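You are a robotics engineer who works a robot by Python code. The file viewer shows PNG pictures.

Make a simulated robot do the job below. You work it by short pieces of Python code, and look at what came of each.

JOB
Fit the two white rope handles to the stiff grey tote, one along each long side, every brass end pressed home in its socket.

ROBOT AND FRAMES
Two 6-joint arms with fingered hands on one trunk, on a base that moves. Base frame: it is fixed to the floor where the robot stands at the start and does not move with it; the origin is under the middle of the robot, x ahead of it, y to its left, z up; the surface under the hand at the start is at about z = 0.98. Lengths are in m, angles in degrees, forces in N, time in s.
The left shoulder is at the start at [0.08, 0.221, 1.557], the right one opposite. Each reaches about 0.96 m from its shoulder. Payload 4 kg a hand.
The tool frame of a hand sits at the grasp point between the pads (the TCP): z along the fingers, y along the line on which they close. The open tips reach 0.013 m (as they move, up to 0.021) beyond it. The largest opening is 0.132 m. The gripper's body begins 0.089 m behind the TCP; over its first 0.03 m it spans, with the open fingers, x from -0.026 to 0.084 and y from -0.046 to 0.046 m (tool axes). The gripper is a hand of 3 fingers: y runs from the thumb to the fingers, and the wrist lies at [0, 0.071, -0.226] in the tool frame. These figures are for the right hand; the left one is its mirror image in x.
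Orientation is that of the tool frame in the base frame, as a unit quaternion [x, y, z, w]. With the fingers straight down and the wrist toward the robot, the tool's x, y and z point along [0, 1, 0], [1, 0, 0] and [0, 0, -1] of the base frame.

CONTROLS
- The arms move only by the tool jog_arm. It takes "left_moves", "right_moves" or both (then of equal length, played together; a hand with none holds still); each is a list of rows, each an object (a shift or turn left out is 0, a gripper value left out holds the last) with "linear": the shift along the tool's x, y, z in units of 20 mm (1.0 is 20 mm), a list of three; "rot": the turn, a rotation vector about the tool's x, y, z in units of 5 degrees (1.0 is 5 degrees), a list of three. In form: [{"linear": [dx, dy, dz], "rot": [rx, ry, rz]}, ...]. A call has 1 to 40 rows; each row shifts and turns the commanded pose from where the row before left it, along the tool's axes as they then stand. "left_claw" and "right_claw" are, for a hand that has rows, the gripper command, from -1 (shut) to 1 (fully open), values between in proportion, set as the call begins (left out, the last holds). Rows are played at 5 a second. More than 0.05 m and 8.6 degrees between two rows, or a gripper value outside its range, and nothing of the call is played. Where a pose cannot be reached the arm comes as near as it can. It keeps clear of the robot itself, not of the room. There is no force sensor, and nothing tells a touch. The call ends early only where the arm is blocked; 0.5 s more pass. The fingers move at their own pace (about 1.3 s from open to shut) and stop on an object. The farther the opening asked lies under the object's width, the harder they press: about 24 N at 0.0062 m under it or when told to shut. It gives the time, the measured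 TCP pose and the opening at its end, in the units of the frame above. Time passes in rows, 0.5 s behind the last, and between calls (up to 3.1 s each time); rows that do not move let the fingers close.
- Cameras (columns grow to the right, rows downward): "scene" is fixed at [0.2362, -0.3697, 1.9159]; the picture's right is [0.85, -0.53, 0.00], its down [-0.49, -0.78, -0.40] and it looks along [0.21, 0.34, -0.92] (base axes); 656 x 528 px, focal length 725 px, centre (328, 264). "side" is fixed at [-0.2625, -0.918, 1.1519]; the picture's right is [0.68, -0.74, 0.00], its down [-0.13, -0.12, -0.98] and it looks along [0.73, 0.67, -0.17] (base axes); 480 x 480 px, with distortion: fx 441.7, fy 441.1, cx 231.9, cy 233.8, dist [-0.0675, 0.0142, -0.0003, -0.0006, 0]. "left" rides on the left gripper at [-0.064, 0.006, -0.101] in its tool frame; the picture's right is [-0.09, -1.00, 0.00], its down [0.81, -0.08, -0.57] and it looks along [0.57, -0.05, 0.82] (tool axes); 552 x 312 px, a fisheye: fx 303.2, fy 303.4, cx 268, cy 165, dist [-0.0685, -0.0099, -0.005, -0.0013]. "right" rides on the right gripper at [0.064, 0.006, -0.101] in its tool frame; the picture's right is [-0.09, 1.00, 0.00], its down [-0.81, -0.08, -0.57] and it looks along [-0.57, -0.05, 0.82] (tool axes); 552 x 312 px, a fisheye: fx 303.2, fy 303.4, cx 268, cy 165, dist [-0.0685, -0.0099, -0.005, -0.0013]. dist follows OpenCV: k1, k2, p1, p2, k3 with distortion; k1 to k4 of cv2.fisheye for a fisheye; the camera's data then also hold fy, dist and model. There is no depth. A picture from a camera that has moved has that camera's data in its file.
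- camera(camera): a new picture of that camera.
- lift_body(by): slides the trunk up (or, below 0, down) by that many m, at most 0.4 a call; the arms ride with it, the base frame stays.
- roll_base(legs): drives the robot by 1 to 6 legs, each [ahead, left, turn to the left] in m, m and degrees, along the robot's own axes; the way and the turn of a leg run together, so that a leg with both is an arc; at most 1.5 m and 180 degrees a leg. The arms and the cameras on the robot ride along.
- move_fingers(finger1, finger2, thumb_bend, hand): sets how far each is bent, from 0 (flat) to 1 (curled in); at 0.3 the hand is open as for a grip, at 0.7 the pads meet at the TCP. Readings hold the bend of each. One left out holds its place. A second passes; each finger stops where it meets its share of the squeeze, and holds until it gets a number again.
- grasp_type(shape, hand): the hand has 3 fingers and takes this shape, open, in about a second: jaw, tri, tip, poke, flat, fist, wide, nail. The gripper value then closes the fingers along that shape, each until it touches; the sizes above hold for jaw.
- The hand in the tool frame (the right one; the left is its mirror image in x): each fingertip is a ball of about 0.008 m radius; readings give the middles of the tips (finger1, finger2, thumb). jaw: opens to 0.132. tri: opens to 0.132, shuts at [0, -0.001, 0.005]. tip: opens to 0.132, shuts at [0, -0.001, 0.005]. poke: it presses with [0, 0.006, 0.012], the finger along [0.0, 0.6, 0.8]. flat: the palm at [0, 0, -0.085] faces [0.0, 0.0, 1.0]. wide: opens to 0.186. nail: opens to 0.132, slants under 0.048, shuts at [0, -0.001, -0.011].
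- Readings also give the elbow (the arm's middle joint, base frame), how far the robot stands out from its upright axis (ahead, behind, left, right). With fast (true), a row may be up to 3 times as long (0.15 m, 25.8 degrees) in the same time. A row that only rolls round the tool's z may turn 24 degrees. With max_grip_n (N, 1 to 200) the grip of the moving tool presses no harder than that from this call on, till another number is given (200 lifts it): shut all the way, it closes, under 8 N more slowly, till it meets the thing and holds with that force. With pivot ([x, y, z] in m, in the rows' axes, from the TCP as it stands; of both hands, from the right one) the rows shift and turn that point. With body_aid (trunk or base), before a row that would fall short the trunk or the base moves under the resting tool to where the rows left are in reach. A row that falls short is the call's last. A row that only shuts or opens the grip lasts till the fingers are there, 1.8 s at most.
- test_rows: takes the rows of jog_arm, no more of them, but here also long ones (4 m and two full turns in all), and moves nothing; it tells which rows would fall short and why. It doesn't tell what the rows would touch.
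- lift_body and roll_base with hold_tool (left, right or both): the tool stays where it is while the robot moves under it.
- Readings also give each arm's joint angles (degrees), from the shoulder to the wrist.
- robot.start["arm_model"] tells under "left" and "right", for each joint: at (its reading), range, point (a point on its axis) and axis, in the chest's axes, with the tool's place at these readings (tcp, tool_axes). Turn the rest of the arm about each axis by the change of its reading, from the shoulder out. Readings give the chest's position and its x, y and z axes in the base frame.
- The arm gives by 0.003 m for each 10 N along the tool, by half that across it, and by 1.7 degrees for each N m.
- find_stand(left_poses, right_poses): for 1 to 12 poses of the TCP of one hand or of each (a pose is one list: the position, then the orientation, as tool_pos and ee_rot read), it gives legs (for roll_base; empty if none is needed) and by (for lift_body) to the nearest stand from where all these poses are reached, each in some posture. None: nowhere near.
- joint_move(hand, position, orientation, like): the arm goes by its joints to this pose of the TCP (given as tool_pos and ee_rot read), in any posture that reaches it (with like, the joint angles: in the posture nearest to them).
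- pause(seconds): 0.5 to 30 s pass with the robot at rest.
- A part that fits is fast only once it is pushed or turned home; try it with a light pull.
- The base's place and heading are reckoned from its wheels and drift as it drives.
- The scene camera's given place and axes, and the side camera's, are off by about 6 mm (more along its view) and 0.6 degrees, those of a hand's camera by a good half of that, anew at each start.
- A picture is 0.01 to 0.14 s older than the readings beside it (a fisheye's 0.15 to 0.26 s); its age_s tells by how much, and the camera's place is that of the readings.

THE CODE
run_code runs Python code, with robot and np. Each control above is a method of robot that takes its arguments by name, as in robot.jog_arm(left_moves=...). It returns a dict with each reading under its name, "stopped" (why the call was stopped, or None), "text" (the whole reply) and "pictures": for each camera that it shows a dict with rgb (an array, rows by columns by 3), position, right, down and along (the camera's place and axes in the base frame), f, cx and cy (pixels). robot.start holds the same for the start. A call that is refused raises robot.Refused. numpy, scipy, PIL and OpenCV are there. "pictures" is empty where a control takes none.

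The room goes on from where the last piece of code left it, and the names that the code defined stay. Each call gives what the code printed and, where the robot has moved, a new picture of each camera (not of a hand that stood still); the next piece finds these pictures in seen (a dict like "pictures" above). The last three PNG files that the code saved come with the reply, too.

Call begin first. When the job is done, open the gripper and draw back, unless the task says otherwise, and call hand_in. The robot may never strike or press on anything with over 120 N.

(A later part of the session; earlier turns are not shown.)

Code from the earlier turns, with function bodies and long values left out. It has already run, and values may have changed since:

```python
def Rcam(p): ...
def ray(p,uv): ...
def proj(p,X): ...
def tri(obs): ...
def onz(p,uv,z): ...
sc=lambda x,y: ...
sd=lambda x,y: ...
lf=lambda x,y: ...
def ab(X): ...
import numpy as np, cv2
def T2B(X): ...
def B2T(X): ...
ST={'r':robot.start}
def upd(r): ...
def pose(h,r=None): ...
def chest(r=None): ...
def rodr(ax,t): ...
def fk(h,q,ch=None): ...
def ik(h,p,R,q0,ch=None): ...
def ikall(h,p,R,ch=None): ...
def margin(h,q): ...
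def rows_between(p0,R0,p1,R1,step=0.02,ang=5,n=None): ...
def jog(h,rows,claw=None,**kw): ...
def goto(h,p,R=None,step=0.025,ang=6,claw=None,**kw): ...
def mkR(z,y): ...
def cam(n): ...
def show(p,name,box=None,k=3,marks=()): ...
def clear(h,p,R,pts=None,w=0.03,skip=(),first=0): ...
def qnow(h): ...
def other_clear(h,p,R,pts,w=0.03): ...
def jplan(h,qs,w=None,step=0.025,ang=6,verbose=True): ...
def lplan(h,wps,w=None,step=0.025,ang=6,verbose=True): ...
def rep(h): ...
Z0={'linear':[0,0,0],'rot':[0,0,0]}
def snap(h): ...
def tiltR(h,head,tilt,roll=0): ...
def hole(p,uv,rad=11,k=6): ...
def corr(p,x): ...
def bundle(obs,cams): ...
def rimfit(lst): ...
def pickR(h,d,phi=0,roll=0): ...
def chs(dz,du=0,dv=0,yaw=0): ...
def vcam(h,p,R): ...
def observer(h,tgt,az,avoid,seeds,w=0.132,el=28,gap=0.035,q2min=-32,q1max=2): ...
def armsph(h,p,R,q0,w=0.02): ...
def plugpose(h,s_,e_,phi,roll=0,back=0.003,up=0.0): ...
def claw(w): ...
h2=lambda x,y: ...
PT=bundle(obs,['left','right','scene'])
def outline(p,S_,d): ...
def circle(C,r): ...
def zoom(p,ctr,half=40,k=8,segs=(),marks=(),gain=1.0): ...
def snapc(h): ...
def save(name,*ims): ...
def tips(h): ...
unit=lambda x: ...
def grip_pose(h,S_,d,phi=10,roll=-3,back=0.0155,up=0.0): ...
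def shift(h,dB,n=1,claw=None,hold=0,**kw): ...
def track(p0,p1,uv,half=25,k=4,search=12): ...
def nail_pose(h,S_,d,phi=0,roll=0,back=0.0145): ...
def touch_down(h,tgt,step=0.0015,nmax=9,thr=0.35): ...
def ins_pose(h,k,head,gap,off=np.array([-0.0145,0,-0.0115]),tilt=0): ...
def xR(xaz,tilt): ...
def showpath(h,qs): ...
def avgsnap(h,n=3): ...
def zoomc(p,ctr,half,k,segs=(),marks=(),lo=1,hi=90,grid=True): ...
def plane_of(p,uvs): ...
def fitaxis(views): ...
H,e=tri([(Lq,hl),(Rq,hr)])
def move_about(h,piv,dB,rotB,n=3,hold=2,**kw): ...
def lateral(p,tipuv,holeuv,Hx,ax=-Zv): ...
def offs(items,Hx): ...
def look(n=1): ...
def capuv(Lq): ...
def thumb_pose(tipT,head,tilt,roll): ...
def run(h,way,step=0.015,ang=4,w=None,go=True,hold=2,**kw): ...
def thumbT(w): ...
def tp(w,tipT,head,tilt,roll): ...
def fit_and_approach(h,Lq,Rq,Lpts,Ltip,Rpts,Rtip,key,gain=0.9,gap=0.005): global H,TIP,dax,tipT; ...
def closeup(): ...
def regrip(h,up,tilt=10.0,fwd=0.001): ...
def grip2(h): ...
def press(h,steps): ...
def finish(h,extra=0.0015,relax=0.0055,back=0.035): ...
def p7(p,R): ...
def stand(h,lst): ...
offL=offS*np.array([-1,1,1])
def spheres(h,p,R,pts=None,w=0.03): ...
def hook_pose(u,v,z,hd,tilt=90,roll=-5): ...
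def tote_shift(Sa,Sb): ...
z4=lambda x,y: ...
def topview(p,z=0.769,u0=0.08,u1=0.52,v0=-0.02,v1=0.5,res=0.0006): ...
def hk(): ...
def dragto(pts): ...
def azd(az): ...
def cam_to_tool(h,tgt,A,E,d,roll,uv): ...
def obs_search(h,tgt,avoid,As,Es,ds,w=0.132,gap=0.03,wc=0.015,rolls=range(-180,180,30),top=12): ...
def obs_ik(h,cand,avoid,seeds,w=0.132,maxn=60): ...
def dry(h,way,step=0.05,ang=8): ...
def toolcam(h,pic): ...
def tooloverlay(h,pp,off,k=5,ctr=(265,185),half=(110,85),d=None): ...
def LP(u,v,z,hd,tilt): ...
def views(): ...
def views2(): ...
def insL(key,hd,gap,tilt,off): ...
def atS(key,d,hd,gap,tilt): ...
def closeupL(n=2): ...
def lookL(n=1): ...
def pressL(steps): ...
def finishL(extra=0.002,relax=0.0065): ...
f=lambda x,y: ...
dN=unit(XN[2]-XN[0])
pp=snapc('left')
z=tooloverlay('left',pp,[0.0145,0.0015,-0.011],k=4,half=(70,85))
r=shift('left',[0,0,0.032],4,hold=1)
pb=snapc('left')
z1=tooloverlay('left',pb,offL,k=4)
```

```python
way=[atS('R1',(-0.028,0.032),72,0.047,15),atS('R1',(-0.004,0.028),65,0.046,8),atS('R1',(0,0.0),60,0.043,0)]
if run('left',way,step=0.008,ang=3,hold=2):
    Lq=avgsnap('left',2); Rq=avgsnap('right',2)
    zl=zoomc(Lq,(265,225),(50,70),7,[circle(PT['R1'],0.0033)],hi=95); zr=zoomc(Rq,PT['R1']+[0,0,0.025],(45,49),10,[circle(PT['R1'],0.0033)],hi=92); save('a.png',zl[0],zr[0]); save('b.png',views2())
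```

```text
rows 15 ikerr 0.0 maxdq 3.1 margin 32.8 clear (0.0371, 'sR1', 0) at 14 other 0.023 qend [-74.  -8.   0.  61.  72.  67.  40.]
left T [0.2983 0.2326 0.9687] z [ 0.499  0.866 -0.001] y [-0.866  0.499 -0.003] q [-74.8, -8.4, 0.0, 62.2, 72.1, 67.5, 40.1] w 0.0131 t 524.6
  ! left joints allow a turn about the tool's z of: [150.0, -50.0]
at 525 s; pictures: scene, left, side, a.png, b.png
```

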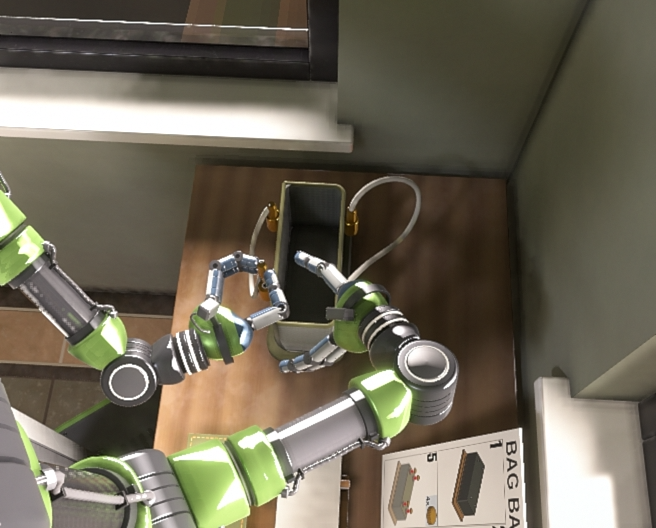

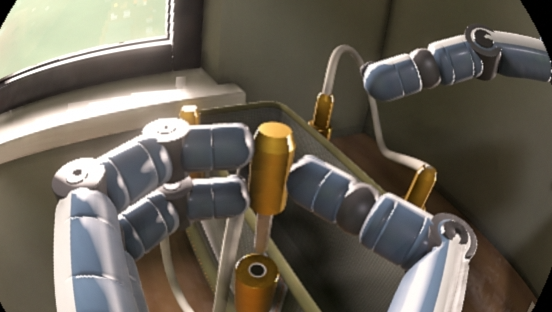

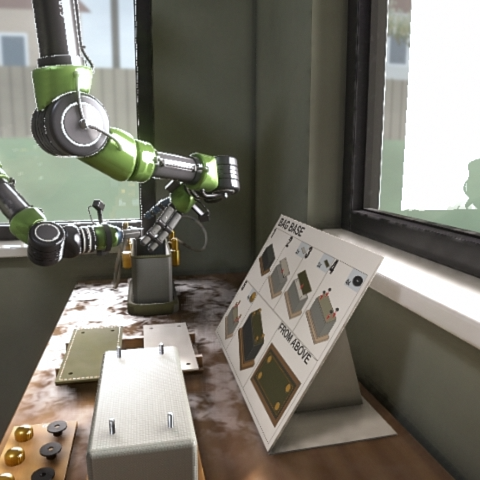

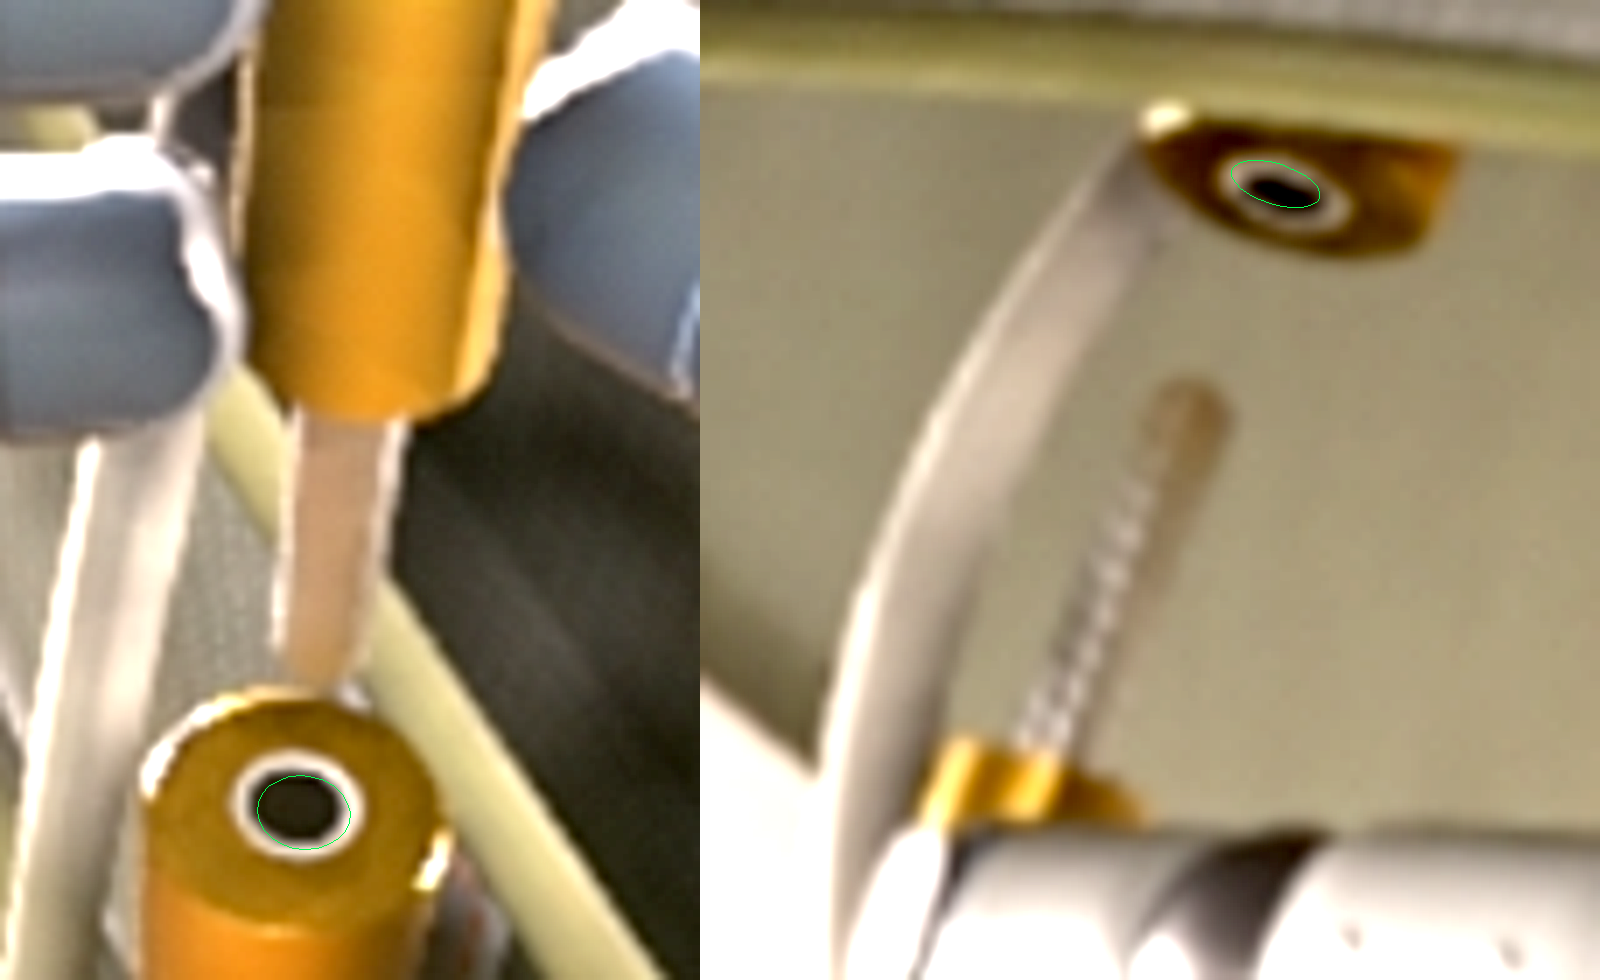

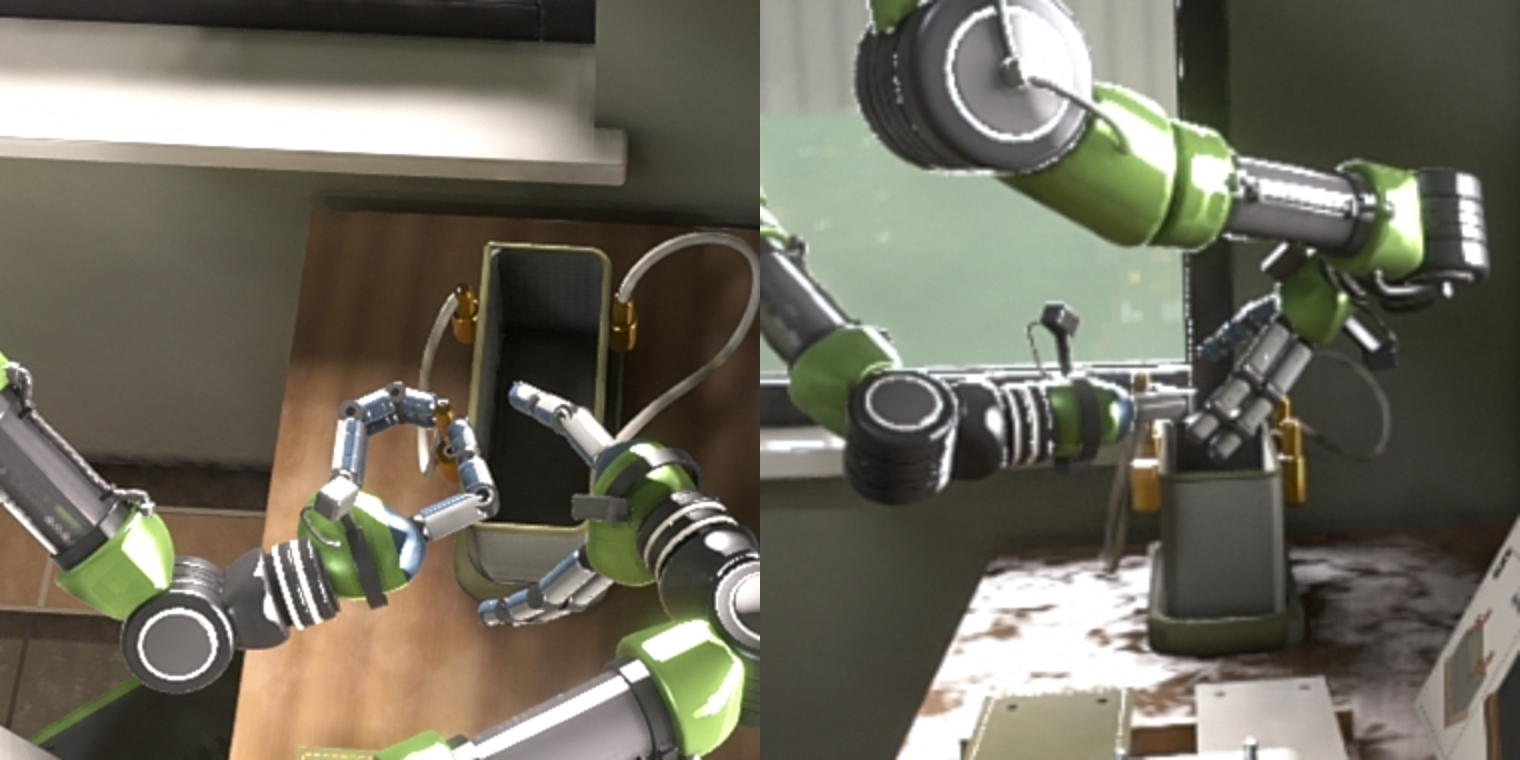

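```python
fl,fr=zl[1],zr[1]
fit_and_approach('left',Lq,Rq,[fl(349,430),fl(322,640)],fl(320,660),[fr(352,745),fr(492,410)],fr(499,388),'R1')
Lq,Rq,zl,zr=closeupL()
```

```text
axis T [-0.0326 -0.0398 -0.9987] tool [ 0.9987  0.0111 -0.0501] tip [0.2928 0.2233 0.9273] [0.0005 0.0005] tool [ 0.0415  0.0003 -0.0108]
hole [0.2922 0.2231 0.911 ] [0.0003 0.0003] to go [-0.0006 -0.0001 -0.0163] [256.8762 269.7941] [202.384   50.8029]
turn deg 2.6528839001699605
left T [0.2963 0.23   0.9573] z [0.501 0.864 0.047] y [-0.865  0.502 -0.008] q [-75.3, -5.1, 0.0, 53.6, 68.8, 71.1, 44.2] w 0.0131 t 526.3
  ! left joints allow a turn about the tool's z of: [160.0, -30.0]
at 526 s; pictures: scene, left, side, a.png
```

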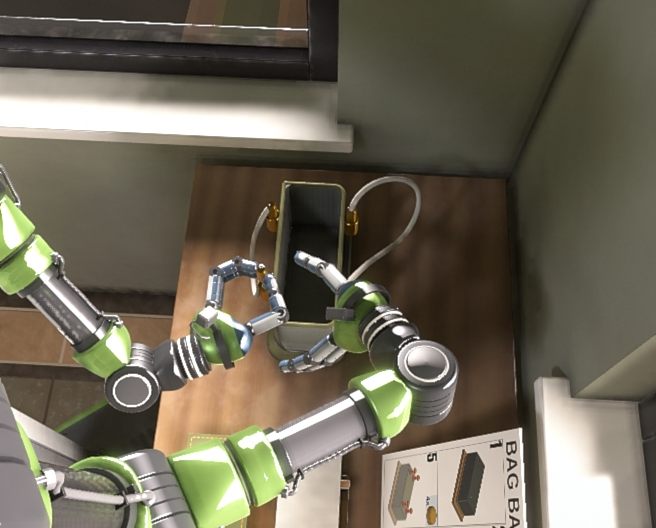

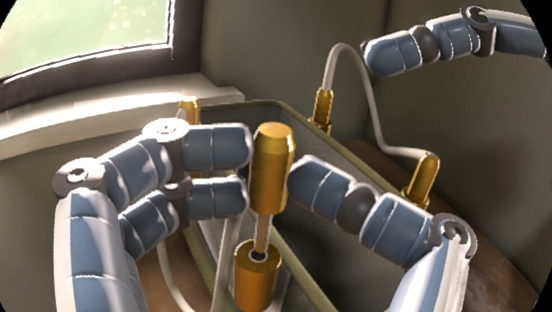

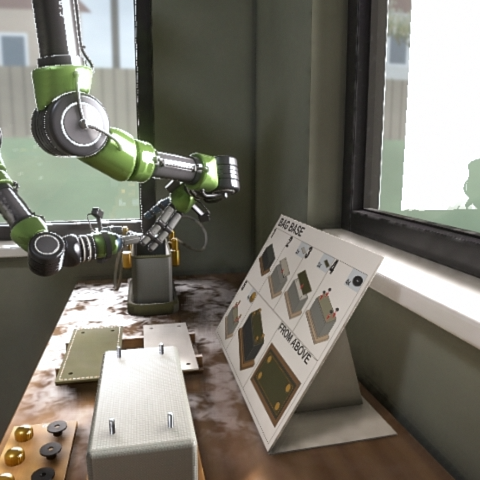

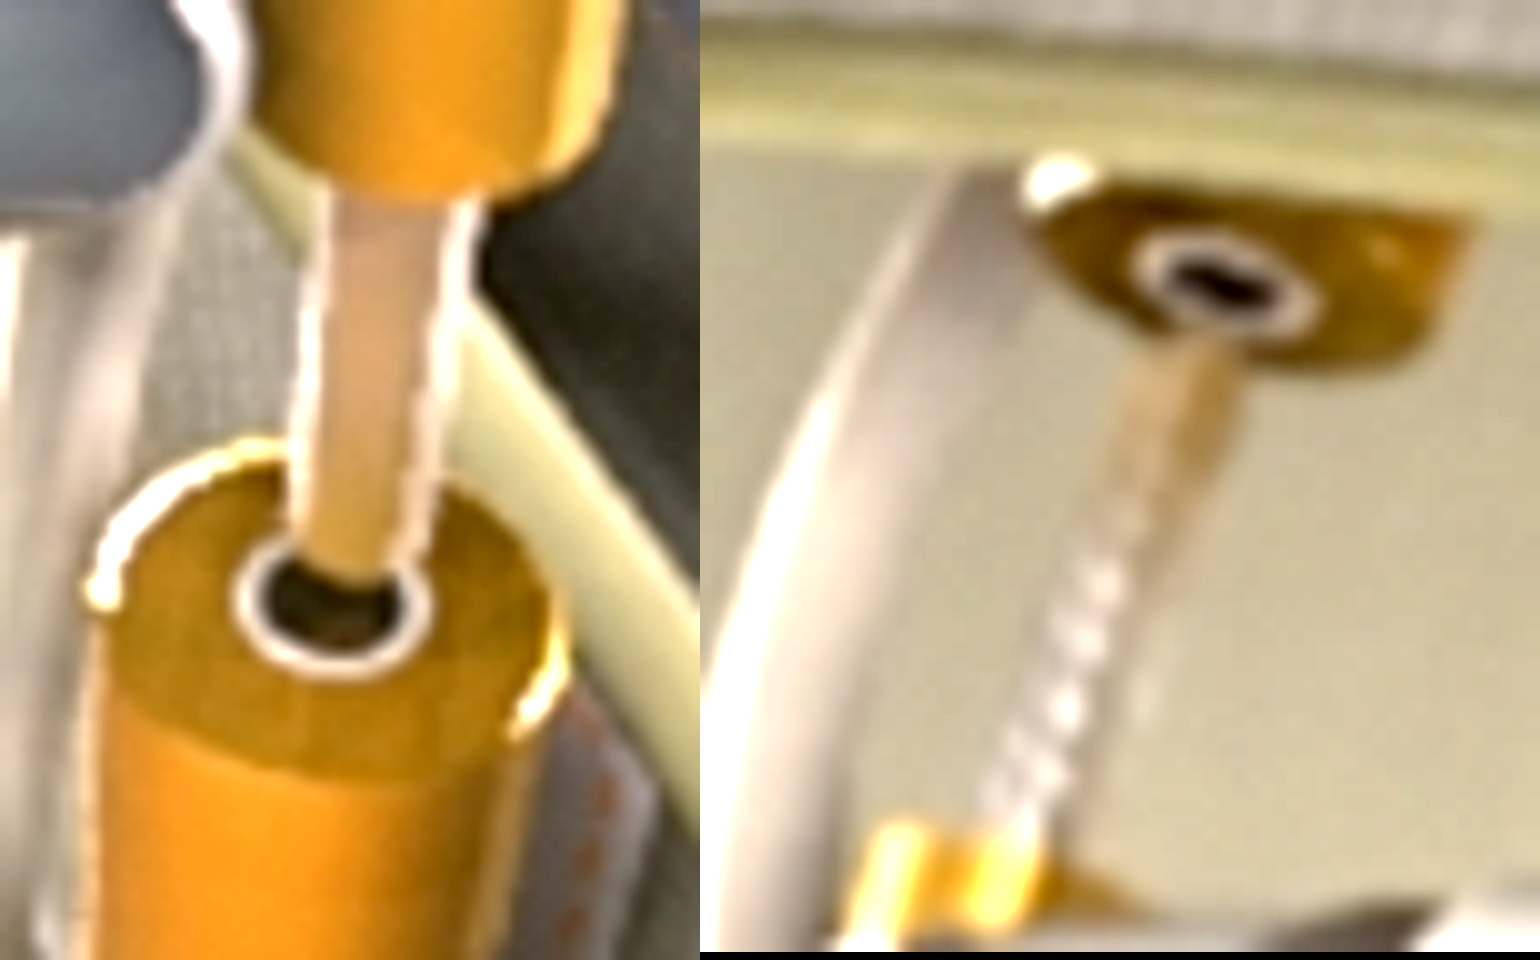

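```python
fl,fr=zl[1],zr[1]
d2=fitaxis([(Lq,[fl(398,215),fl(360,520)]),(Rq,[fr(338,800),fr(481,400)])]); print('axis T',B2T(d2))
dd=offs([(Lq,fl(360,520),fl(333,602)),(Rq,fr(481,400),fr(524,286))],H)
shift('left',dd+np.array([0,0,-0.003]),2,hold=1); Lq,Rq,zl,zr=closeupL(1); rep('left')
```

```text
axis T [ 0.0083  0.0111 -0.9999]
lateral errs mm [ 0.77 -0.09] move T mm [-0.62  0.45  0.  ]
left T [0.2961 0.2303 0.9555] z [0.501 0.864 0.047] y [-0.865  0.502 -0.008] q [-75.4, -4.7, 0.0, 52.5, 68.6, 71.4, 44.9] w 0.0131 t 527.0
  ! left joints allow a turn about the tool's z of: [160.0, -30.0]
at 527 s; pictures: scene, left, side, a.png
```

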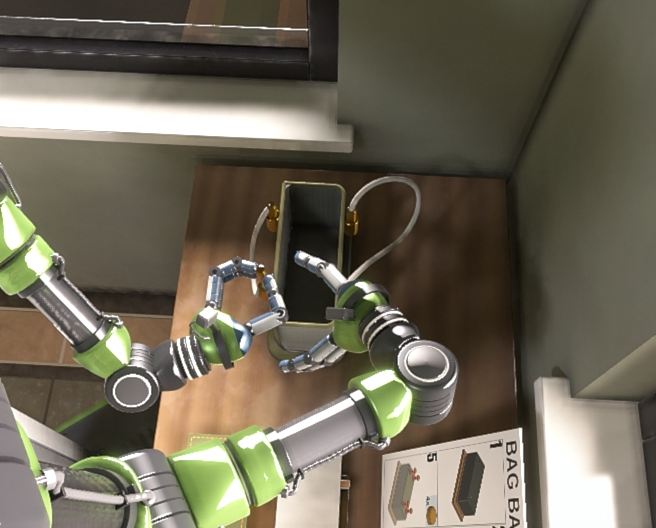

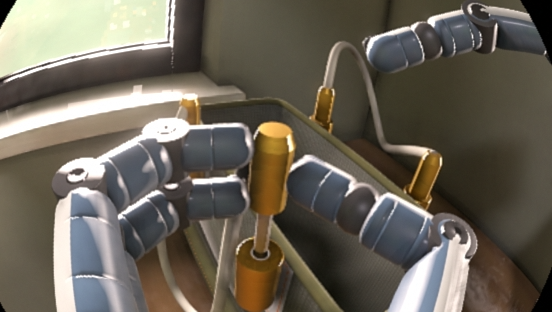

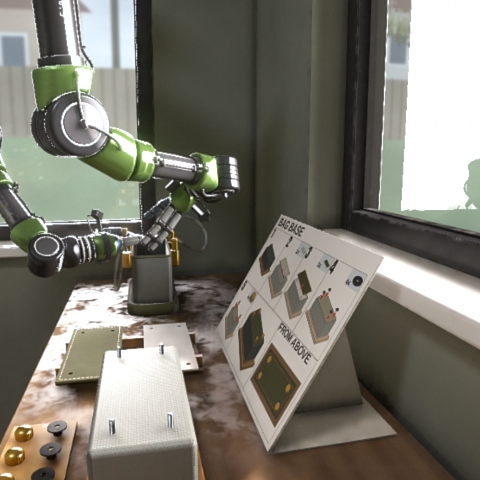

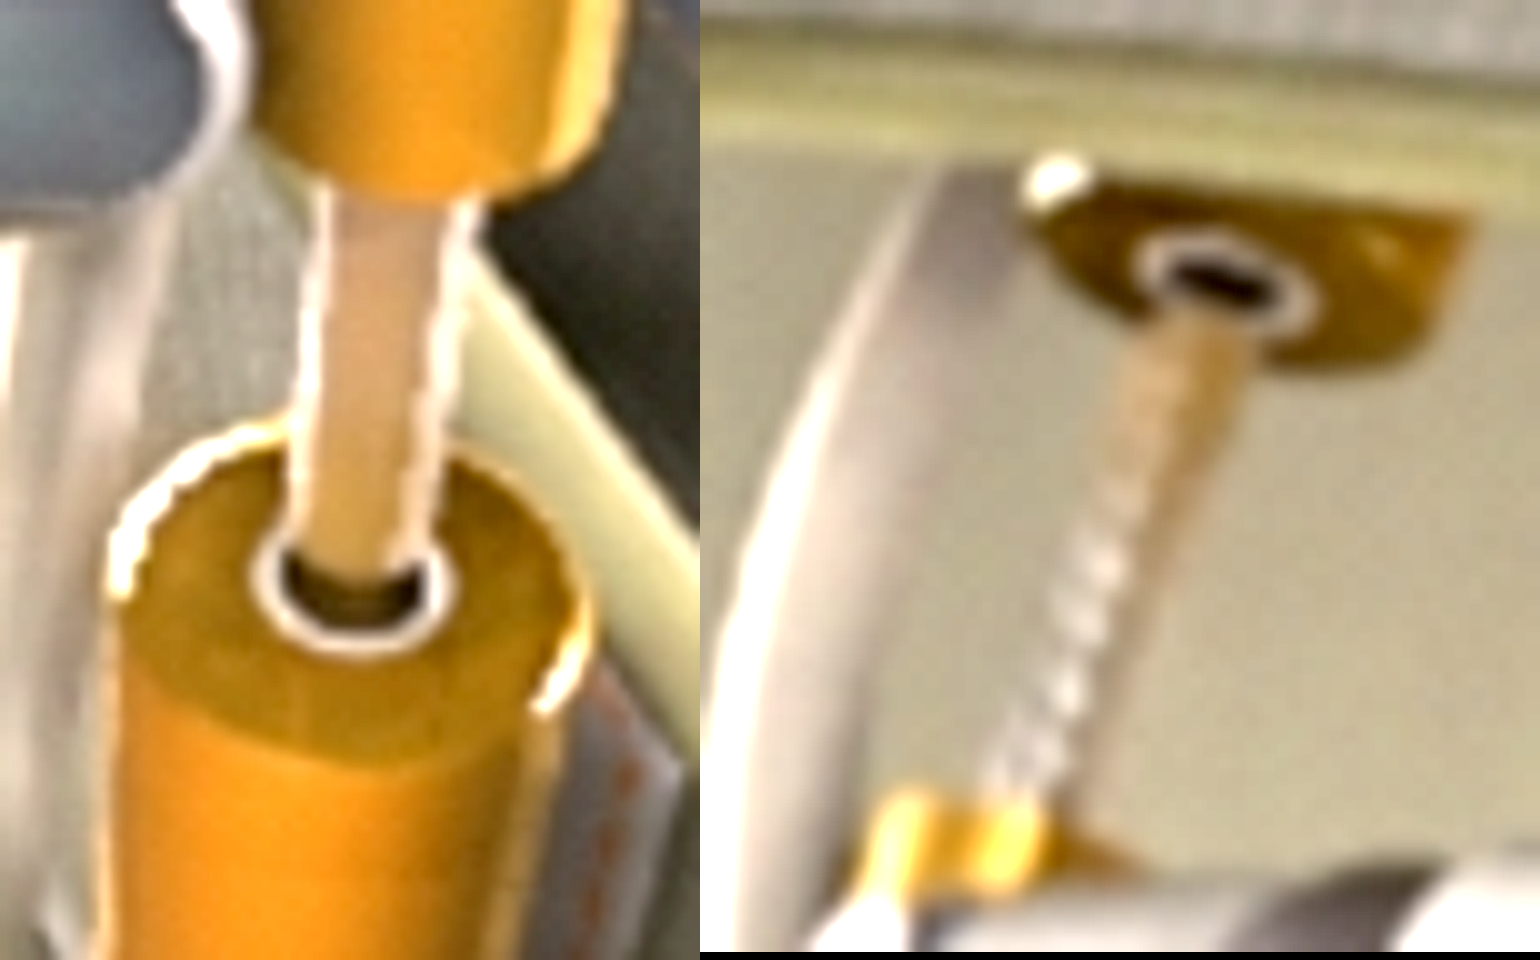

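```python
save('a.png',*pressL([0.005,0.004,0.004,0.003]))
```

```text
0.005 [0.2957 0.23   0.9519] 0.0131 [[-0.0126, 0.0132, -0.0118], [0.0123, 0.0132, -0.0111], [0.0006, -0.0153, -0.0126]]
0.004 [0.2955 0.2309 0.9468] 0.0131 [[-0.0126, 0.0132, -0.0118], [0.0123, 0.0132, -0.0111], [0.0006, -0.0153, -0.0126]]
0.004 [0.2959 0.2319 0.9434] 0.0131 [[-0.0126, 0.0132, -0.0118], [0.0123, 0.0132, -0.0111], [0.0006, -0.0153, -0.0126]]
0.003 [0.2966 0.2316 0.9397] 0.0126 [[-0.0126, 0.0132, -0.0118], [0.0123, 0.0132, -0.0111], [0.0006, -0.0153, -0.0126]]
at 531 s; pictures: scene, left, side, a.png
```

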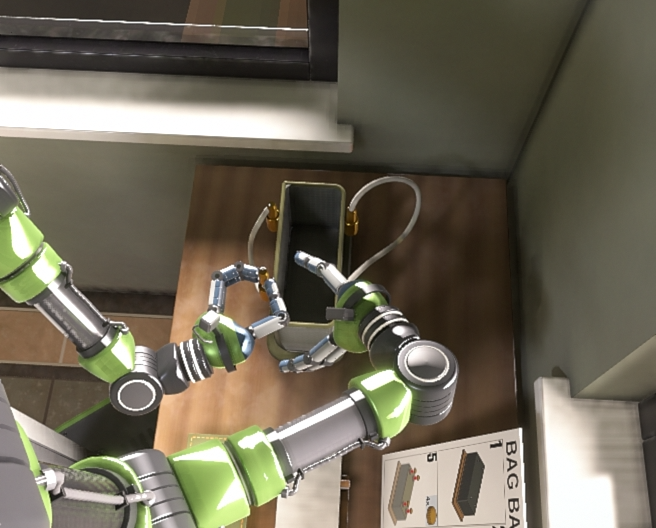

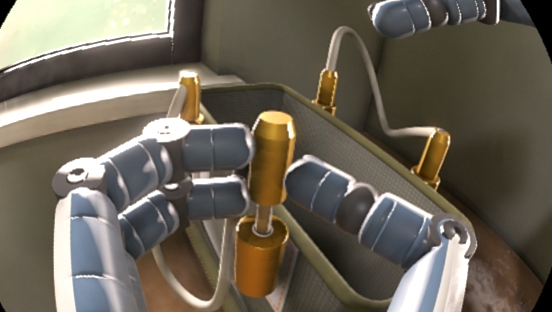

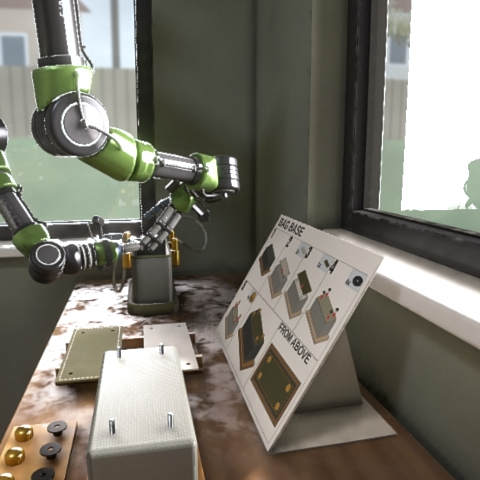

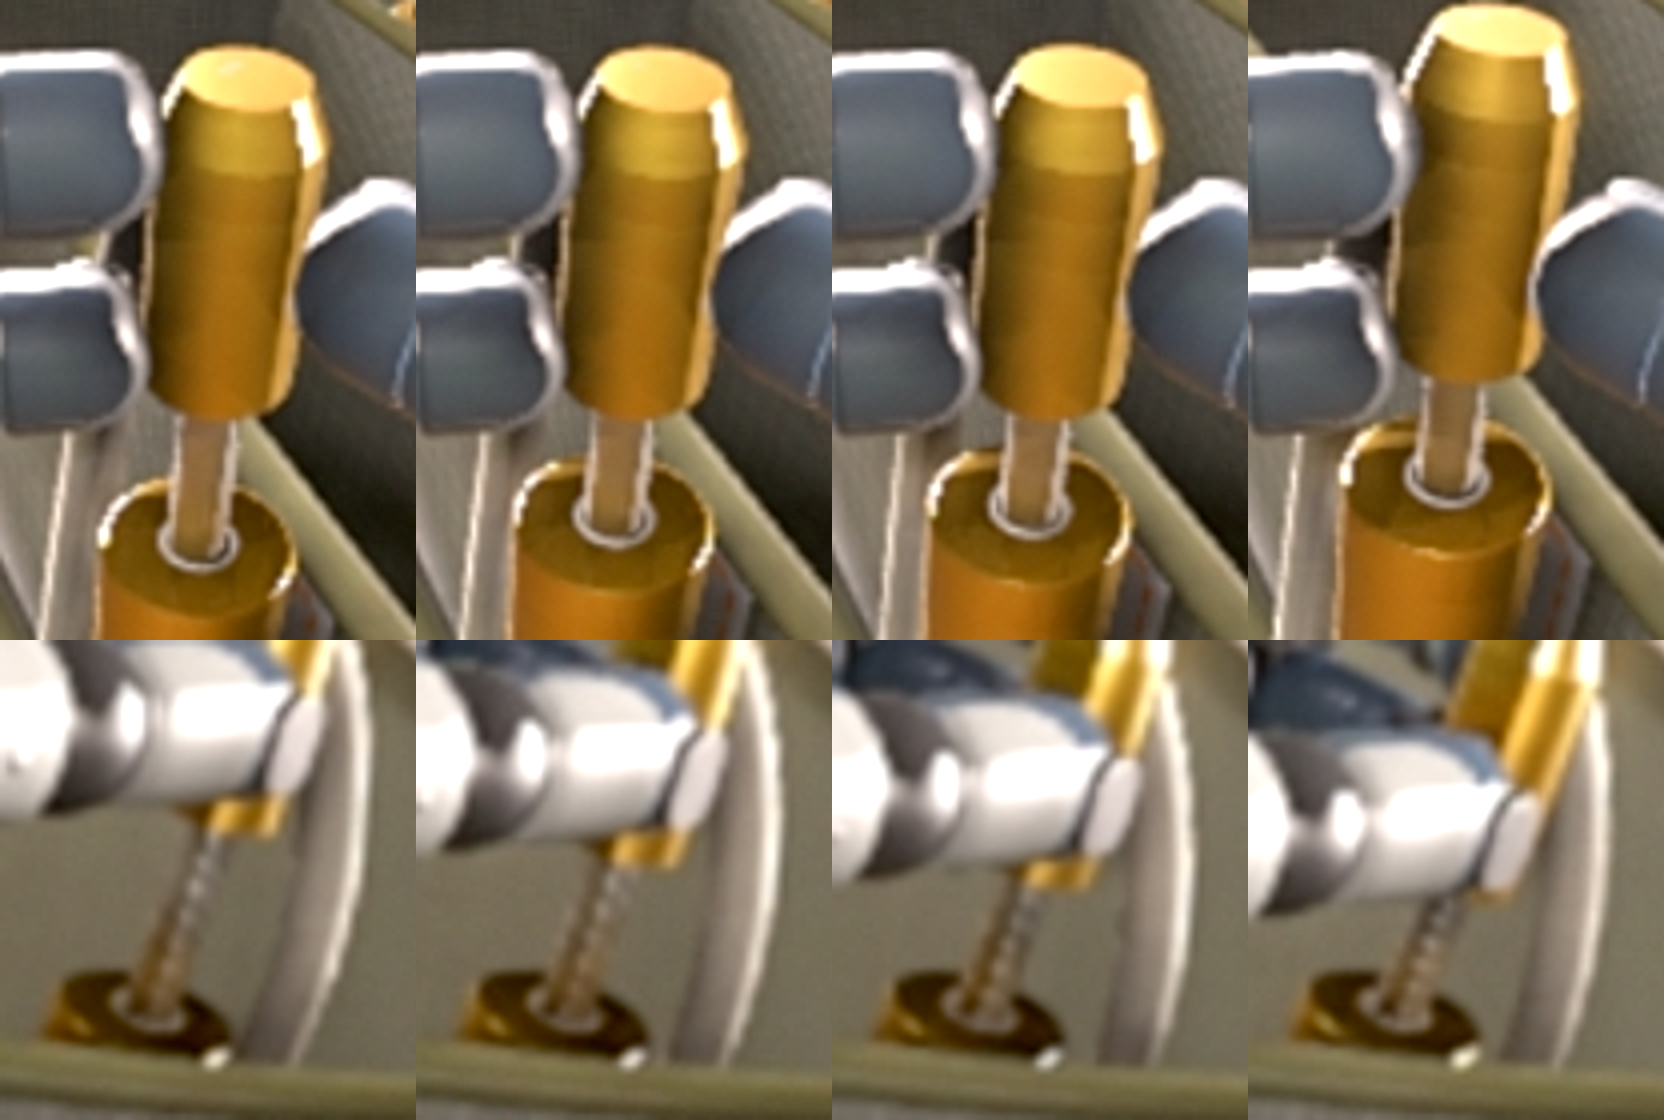

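```python
regrip('left',0.0098,12.7,0.0015)
Lq,Rq,im=lookL(2); save('a.png',im,tooloverlay('left',Lq,[0.018,0,-0.012],k=5,half=(70,100),ctr=(265,185))[0])
```

```text
0.0212
left T [0.2974 0.2319 0.9472] z [ 0.495  0.852 -0.172] y [-0.866  0.501 -0.01 ] q [-74.1, -10.8, 0.0, 67.8, 79.3, 61.2, 40.8] w 0.0215 t 533.7
  ! left joints allow a turn about the tool's z of: [160.0, -70.0]
at 534 s; pictures: scene, left, side, a.png
```

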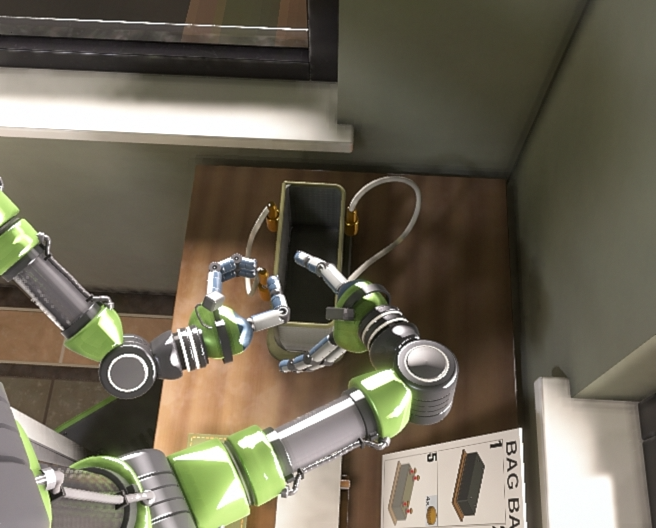

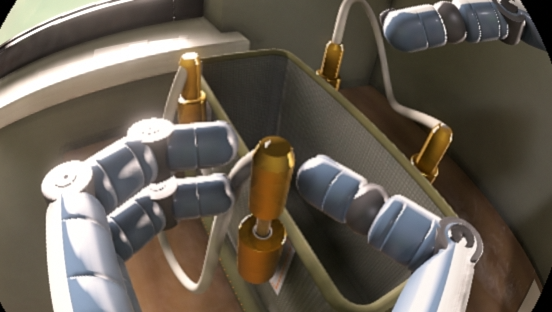

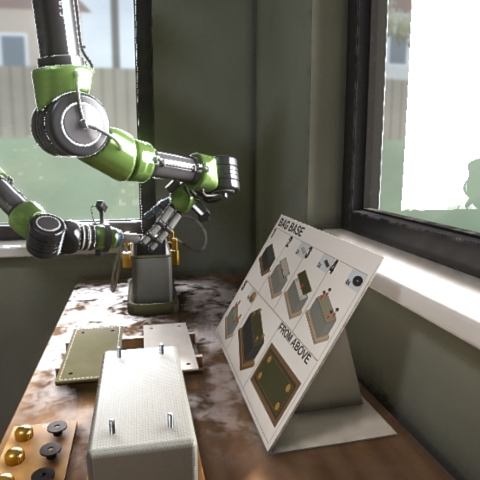

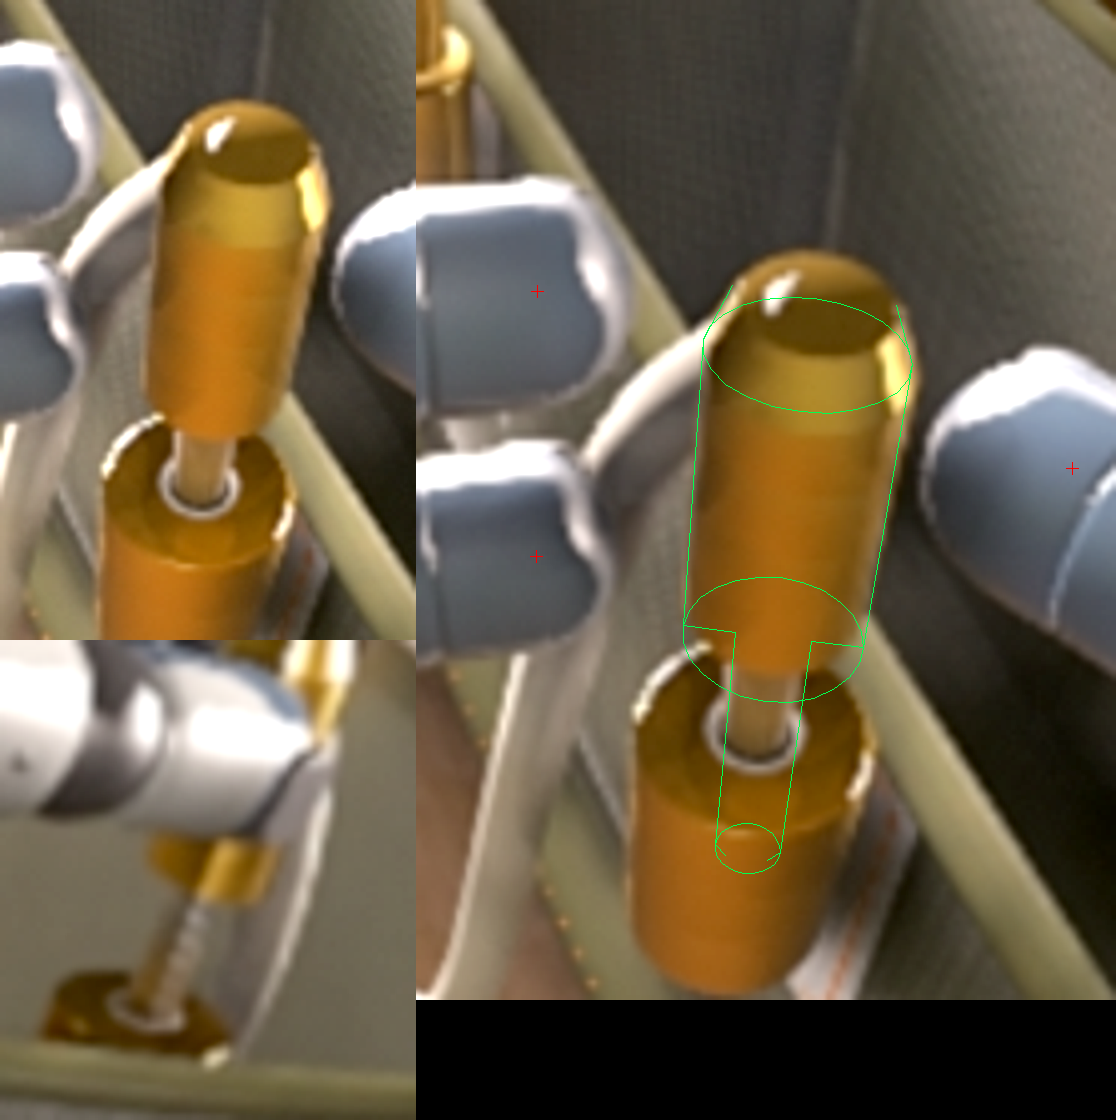

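```python
shift('left',np.array([0,0,-0.001])-pose('left')[1][:,1]*0.0005,1,hold=1)
grip2('left'); Lq,Rq,im0=lookL(2)
save('a.png',im0,tooloverlay('left',Lq,[0.018,0,-0.012],k=5,half=(70,100),ctr=(255,185))[0])
```

```text
0.0107 [[-0.0124, 0.0126, -0.01], [0.0113, 0.0128, -0.01], [-0.0005, -0.0155, -0.0118]]
0.0102 [[-0.0123, 0.0134, -0.0106], [0.0118, 0.0116, -0.0108], [0.0009, -0.0125, -0.0136]]
at 537 s; pictures: scene, left, side, a.png
```

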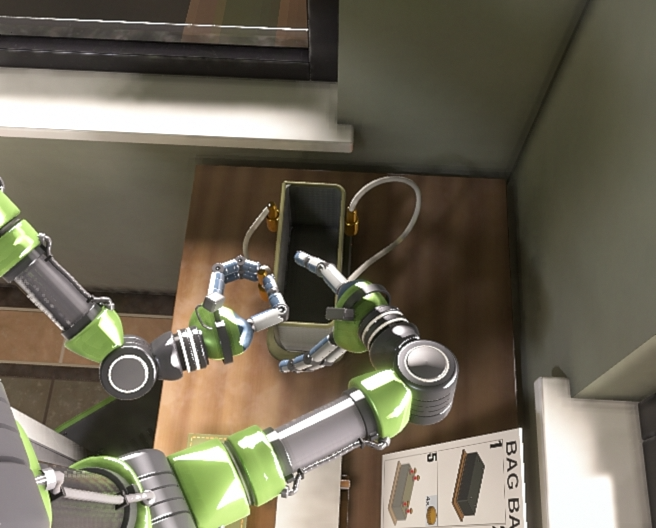

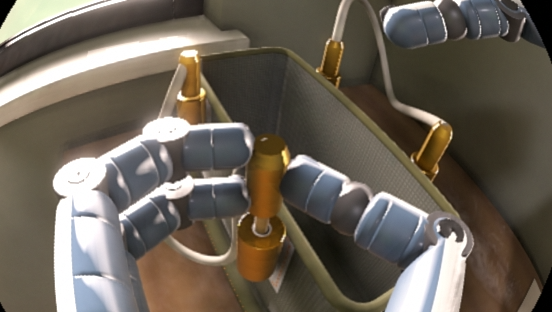

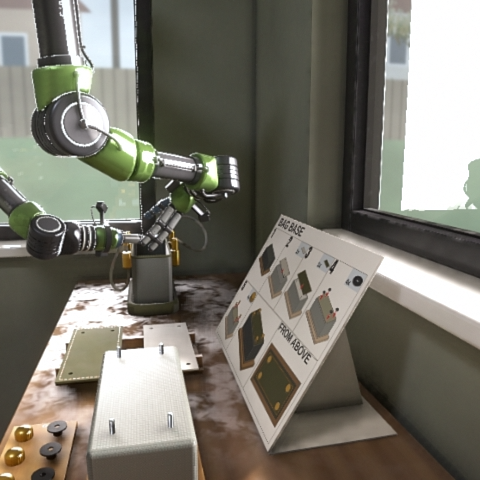

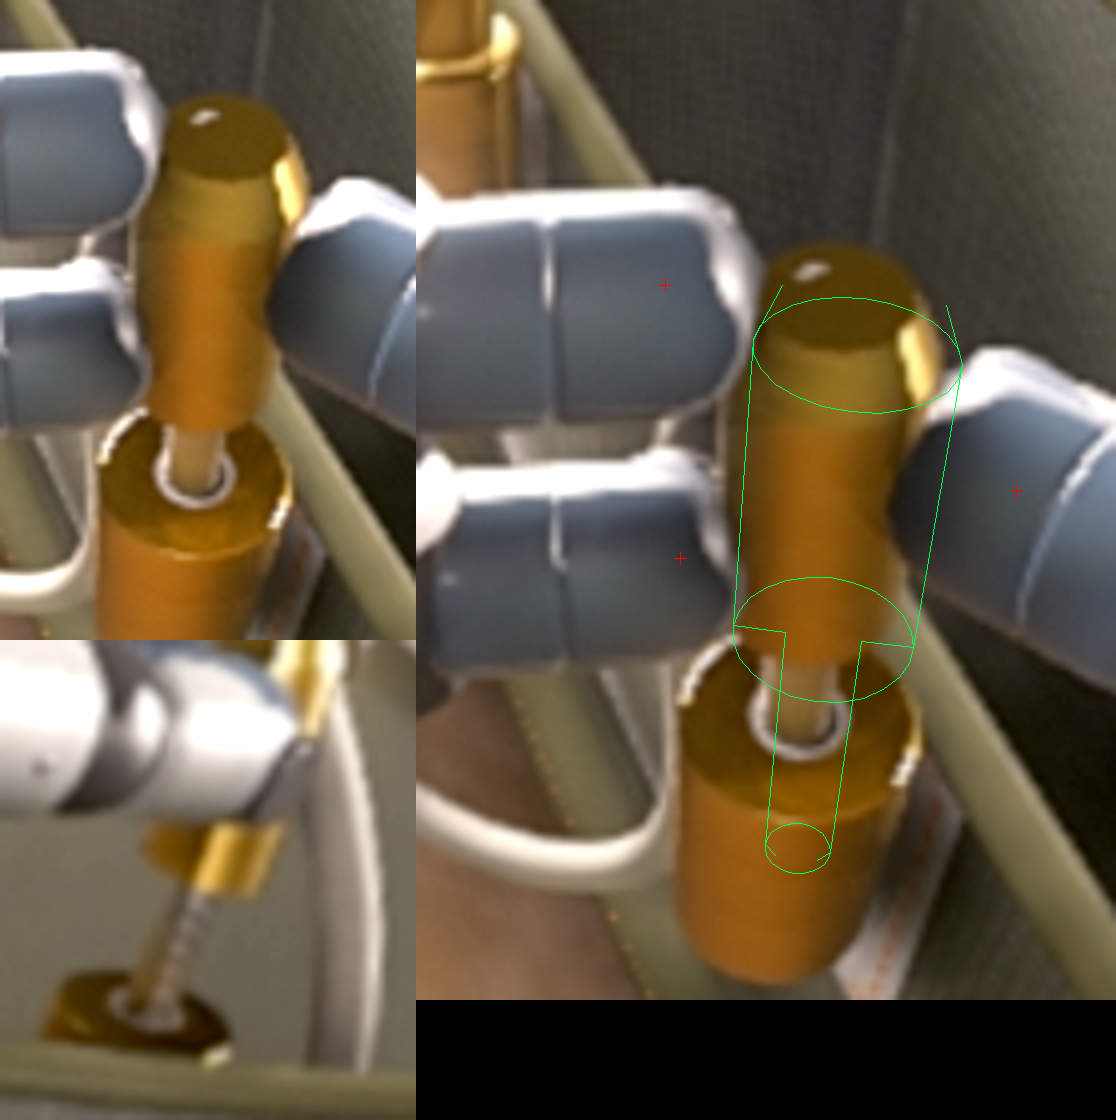

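```python
Sa=avgsnap('scene',2); save('a.png',*pressL([0.005,0.005,0.004,0.004])); Sb=avgsnap('scene',2)
print(track(Sa,Sb,proj(Sa,PT['W2']+[0,0,0.01]),half=8,k=6,search=6))
```

```text
0.005 [0.2976 0.2321 0.9407] 0.0102 [[-0.0123, 0.0134, -0.0106], [0.0118, 0.0116, -0.0108], [0.0009, -0.0125, -0.0136]]
0.005 [0.2975 0.232  0.9374] 0.0102 [[-0.0123, 0.0134, -0.0106], [0.0118, 0.0116, -0.0108], [0.0009, -0.0125, -0.0136]]
0.004 [0.2961 0.2314 0.9331] 0.0102 [[-0.0123, 0.0134, -0.0106], [0.0118, 0.0116, -0.0108], [0.0009, -0.0125, -0.0136]]
0.004 [0.2975 0.2306 0.9303] 0.0102 [[-0.0123, 0.0134, -0.0106], [0.0118, 0.0116, -0.0108], [0.0009, -0.0125, -0.0136]]
(array([0., 0.]), 0.997)
at 541 s; pictures: scene, left, side, a.png
```

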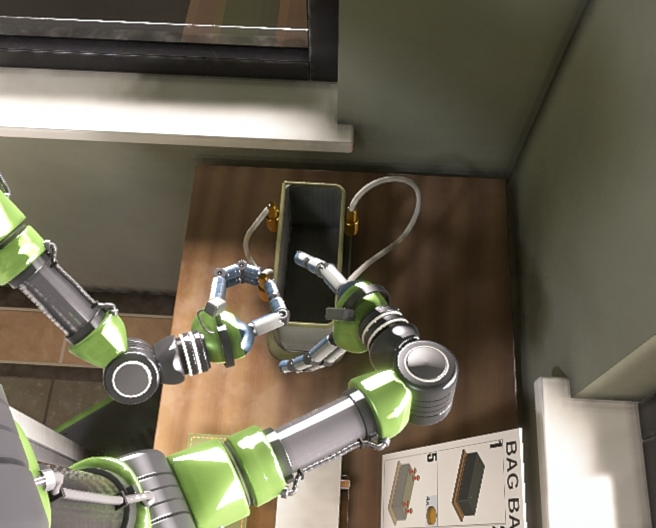

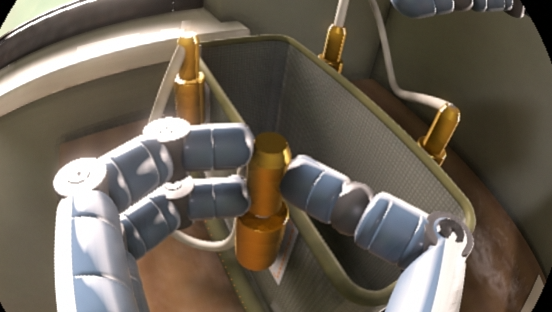

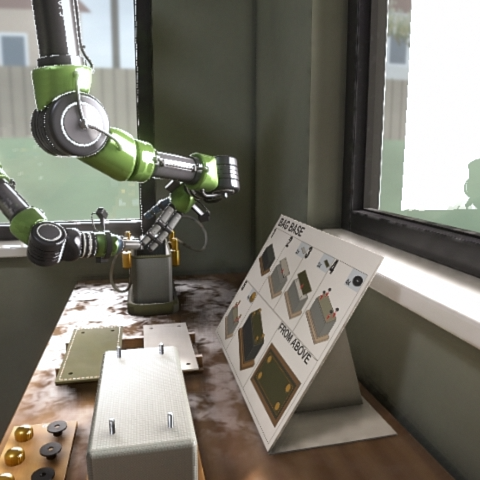

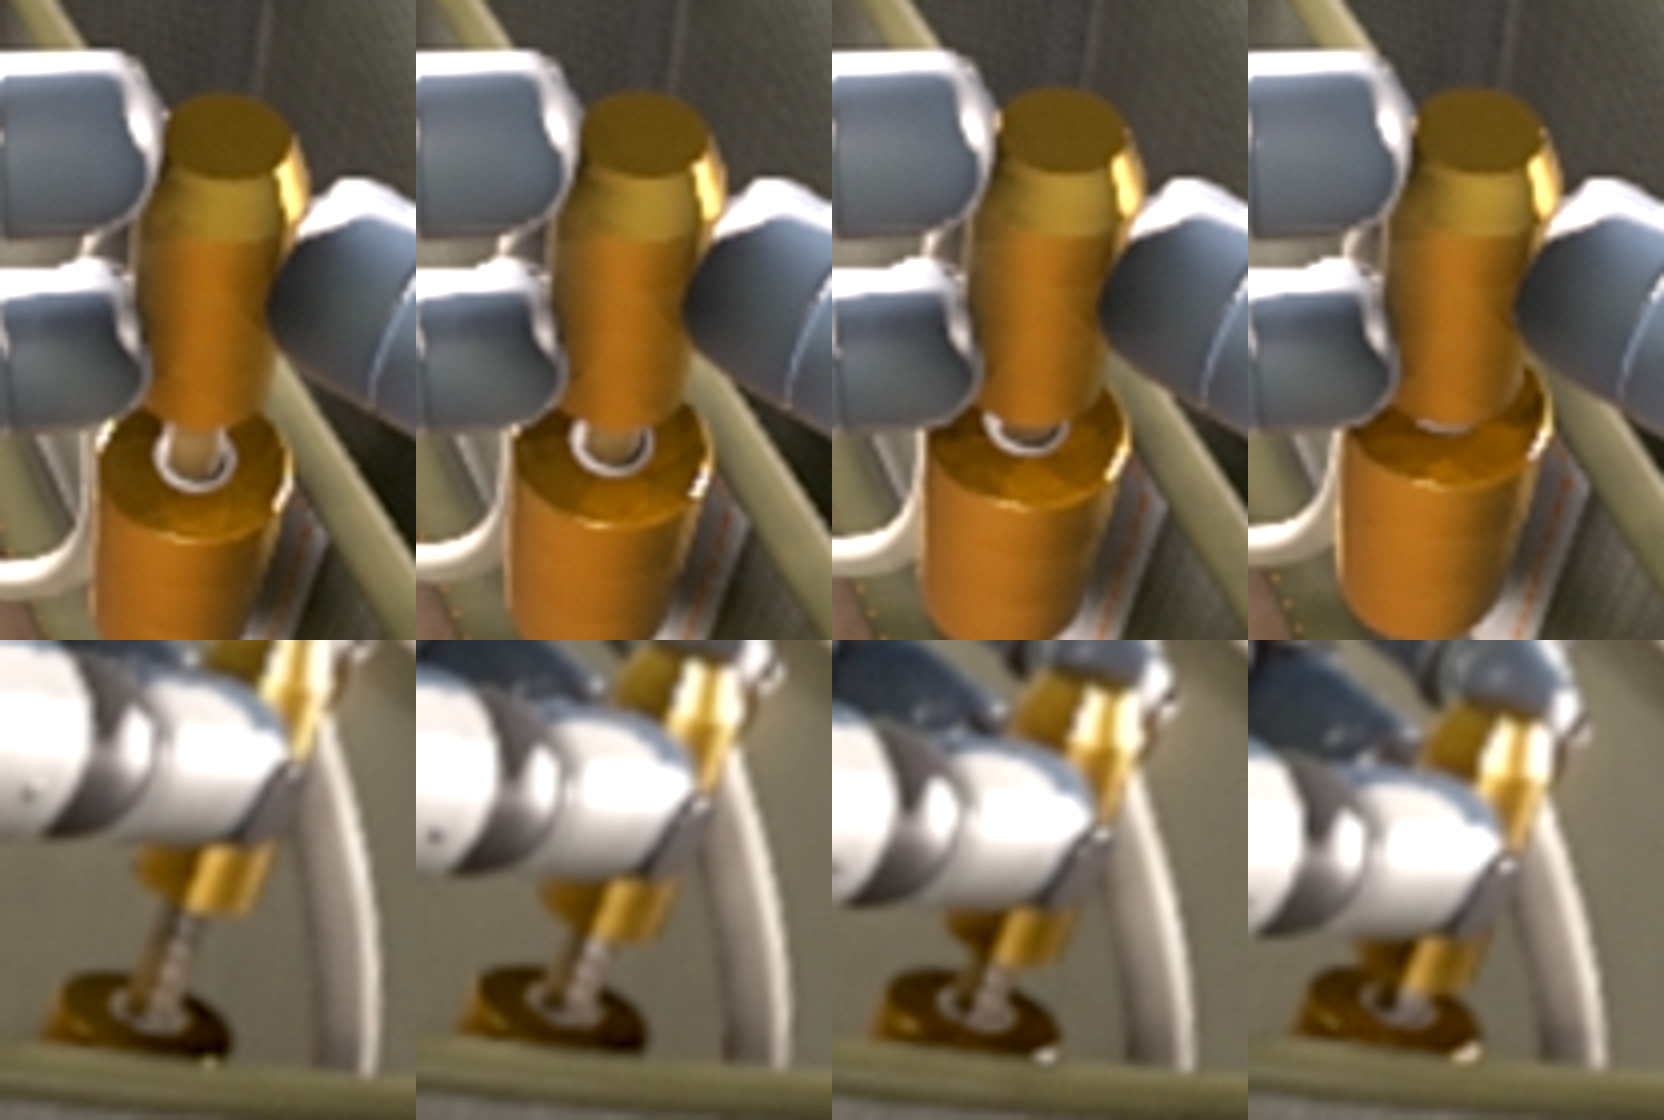

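```python
save('a.png',*pressL([0.003,0.002,0.002]))
```

```text
0.003 [0.2971 0.2311 0.9261] 0.0102 [[-0.0123, 0.0134, -0.0106], [0.0118, 0.0116, -0.0108], [0.0009, -0.0125, -0.0136]]
0.002 [0.2968 0.2322 0.9254] 0.0102 [[-0.0123, 0.0134, -0.0106], [0.0118, 0.0116, -0.0108], [0.0009, -0.0125, -0.0136]]
0.002 [0.2966 0.2321 0.9252] 0.0102 [[-0.0123, 0.0134, -0.0106], [0.0118, 0.0116, -0.0108], [0.0009, -0.0125, -0.0136]]
at 543 s; pictures: scene, left, side, a.png
```

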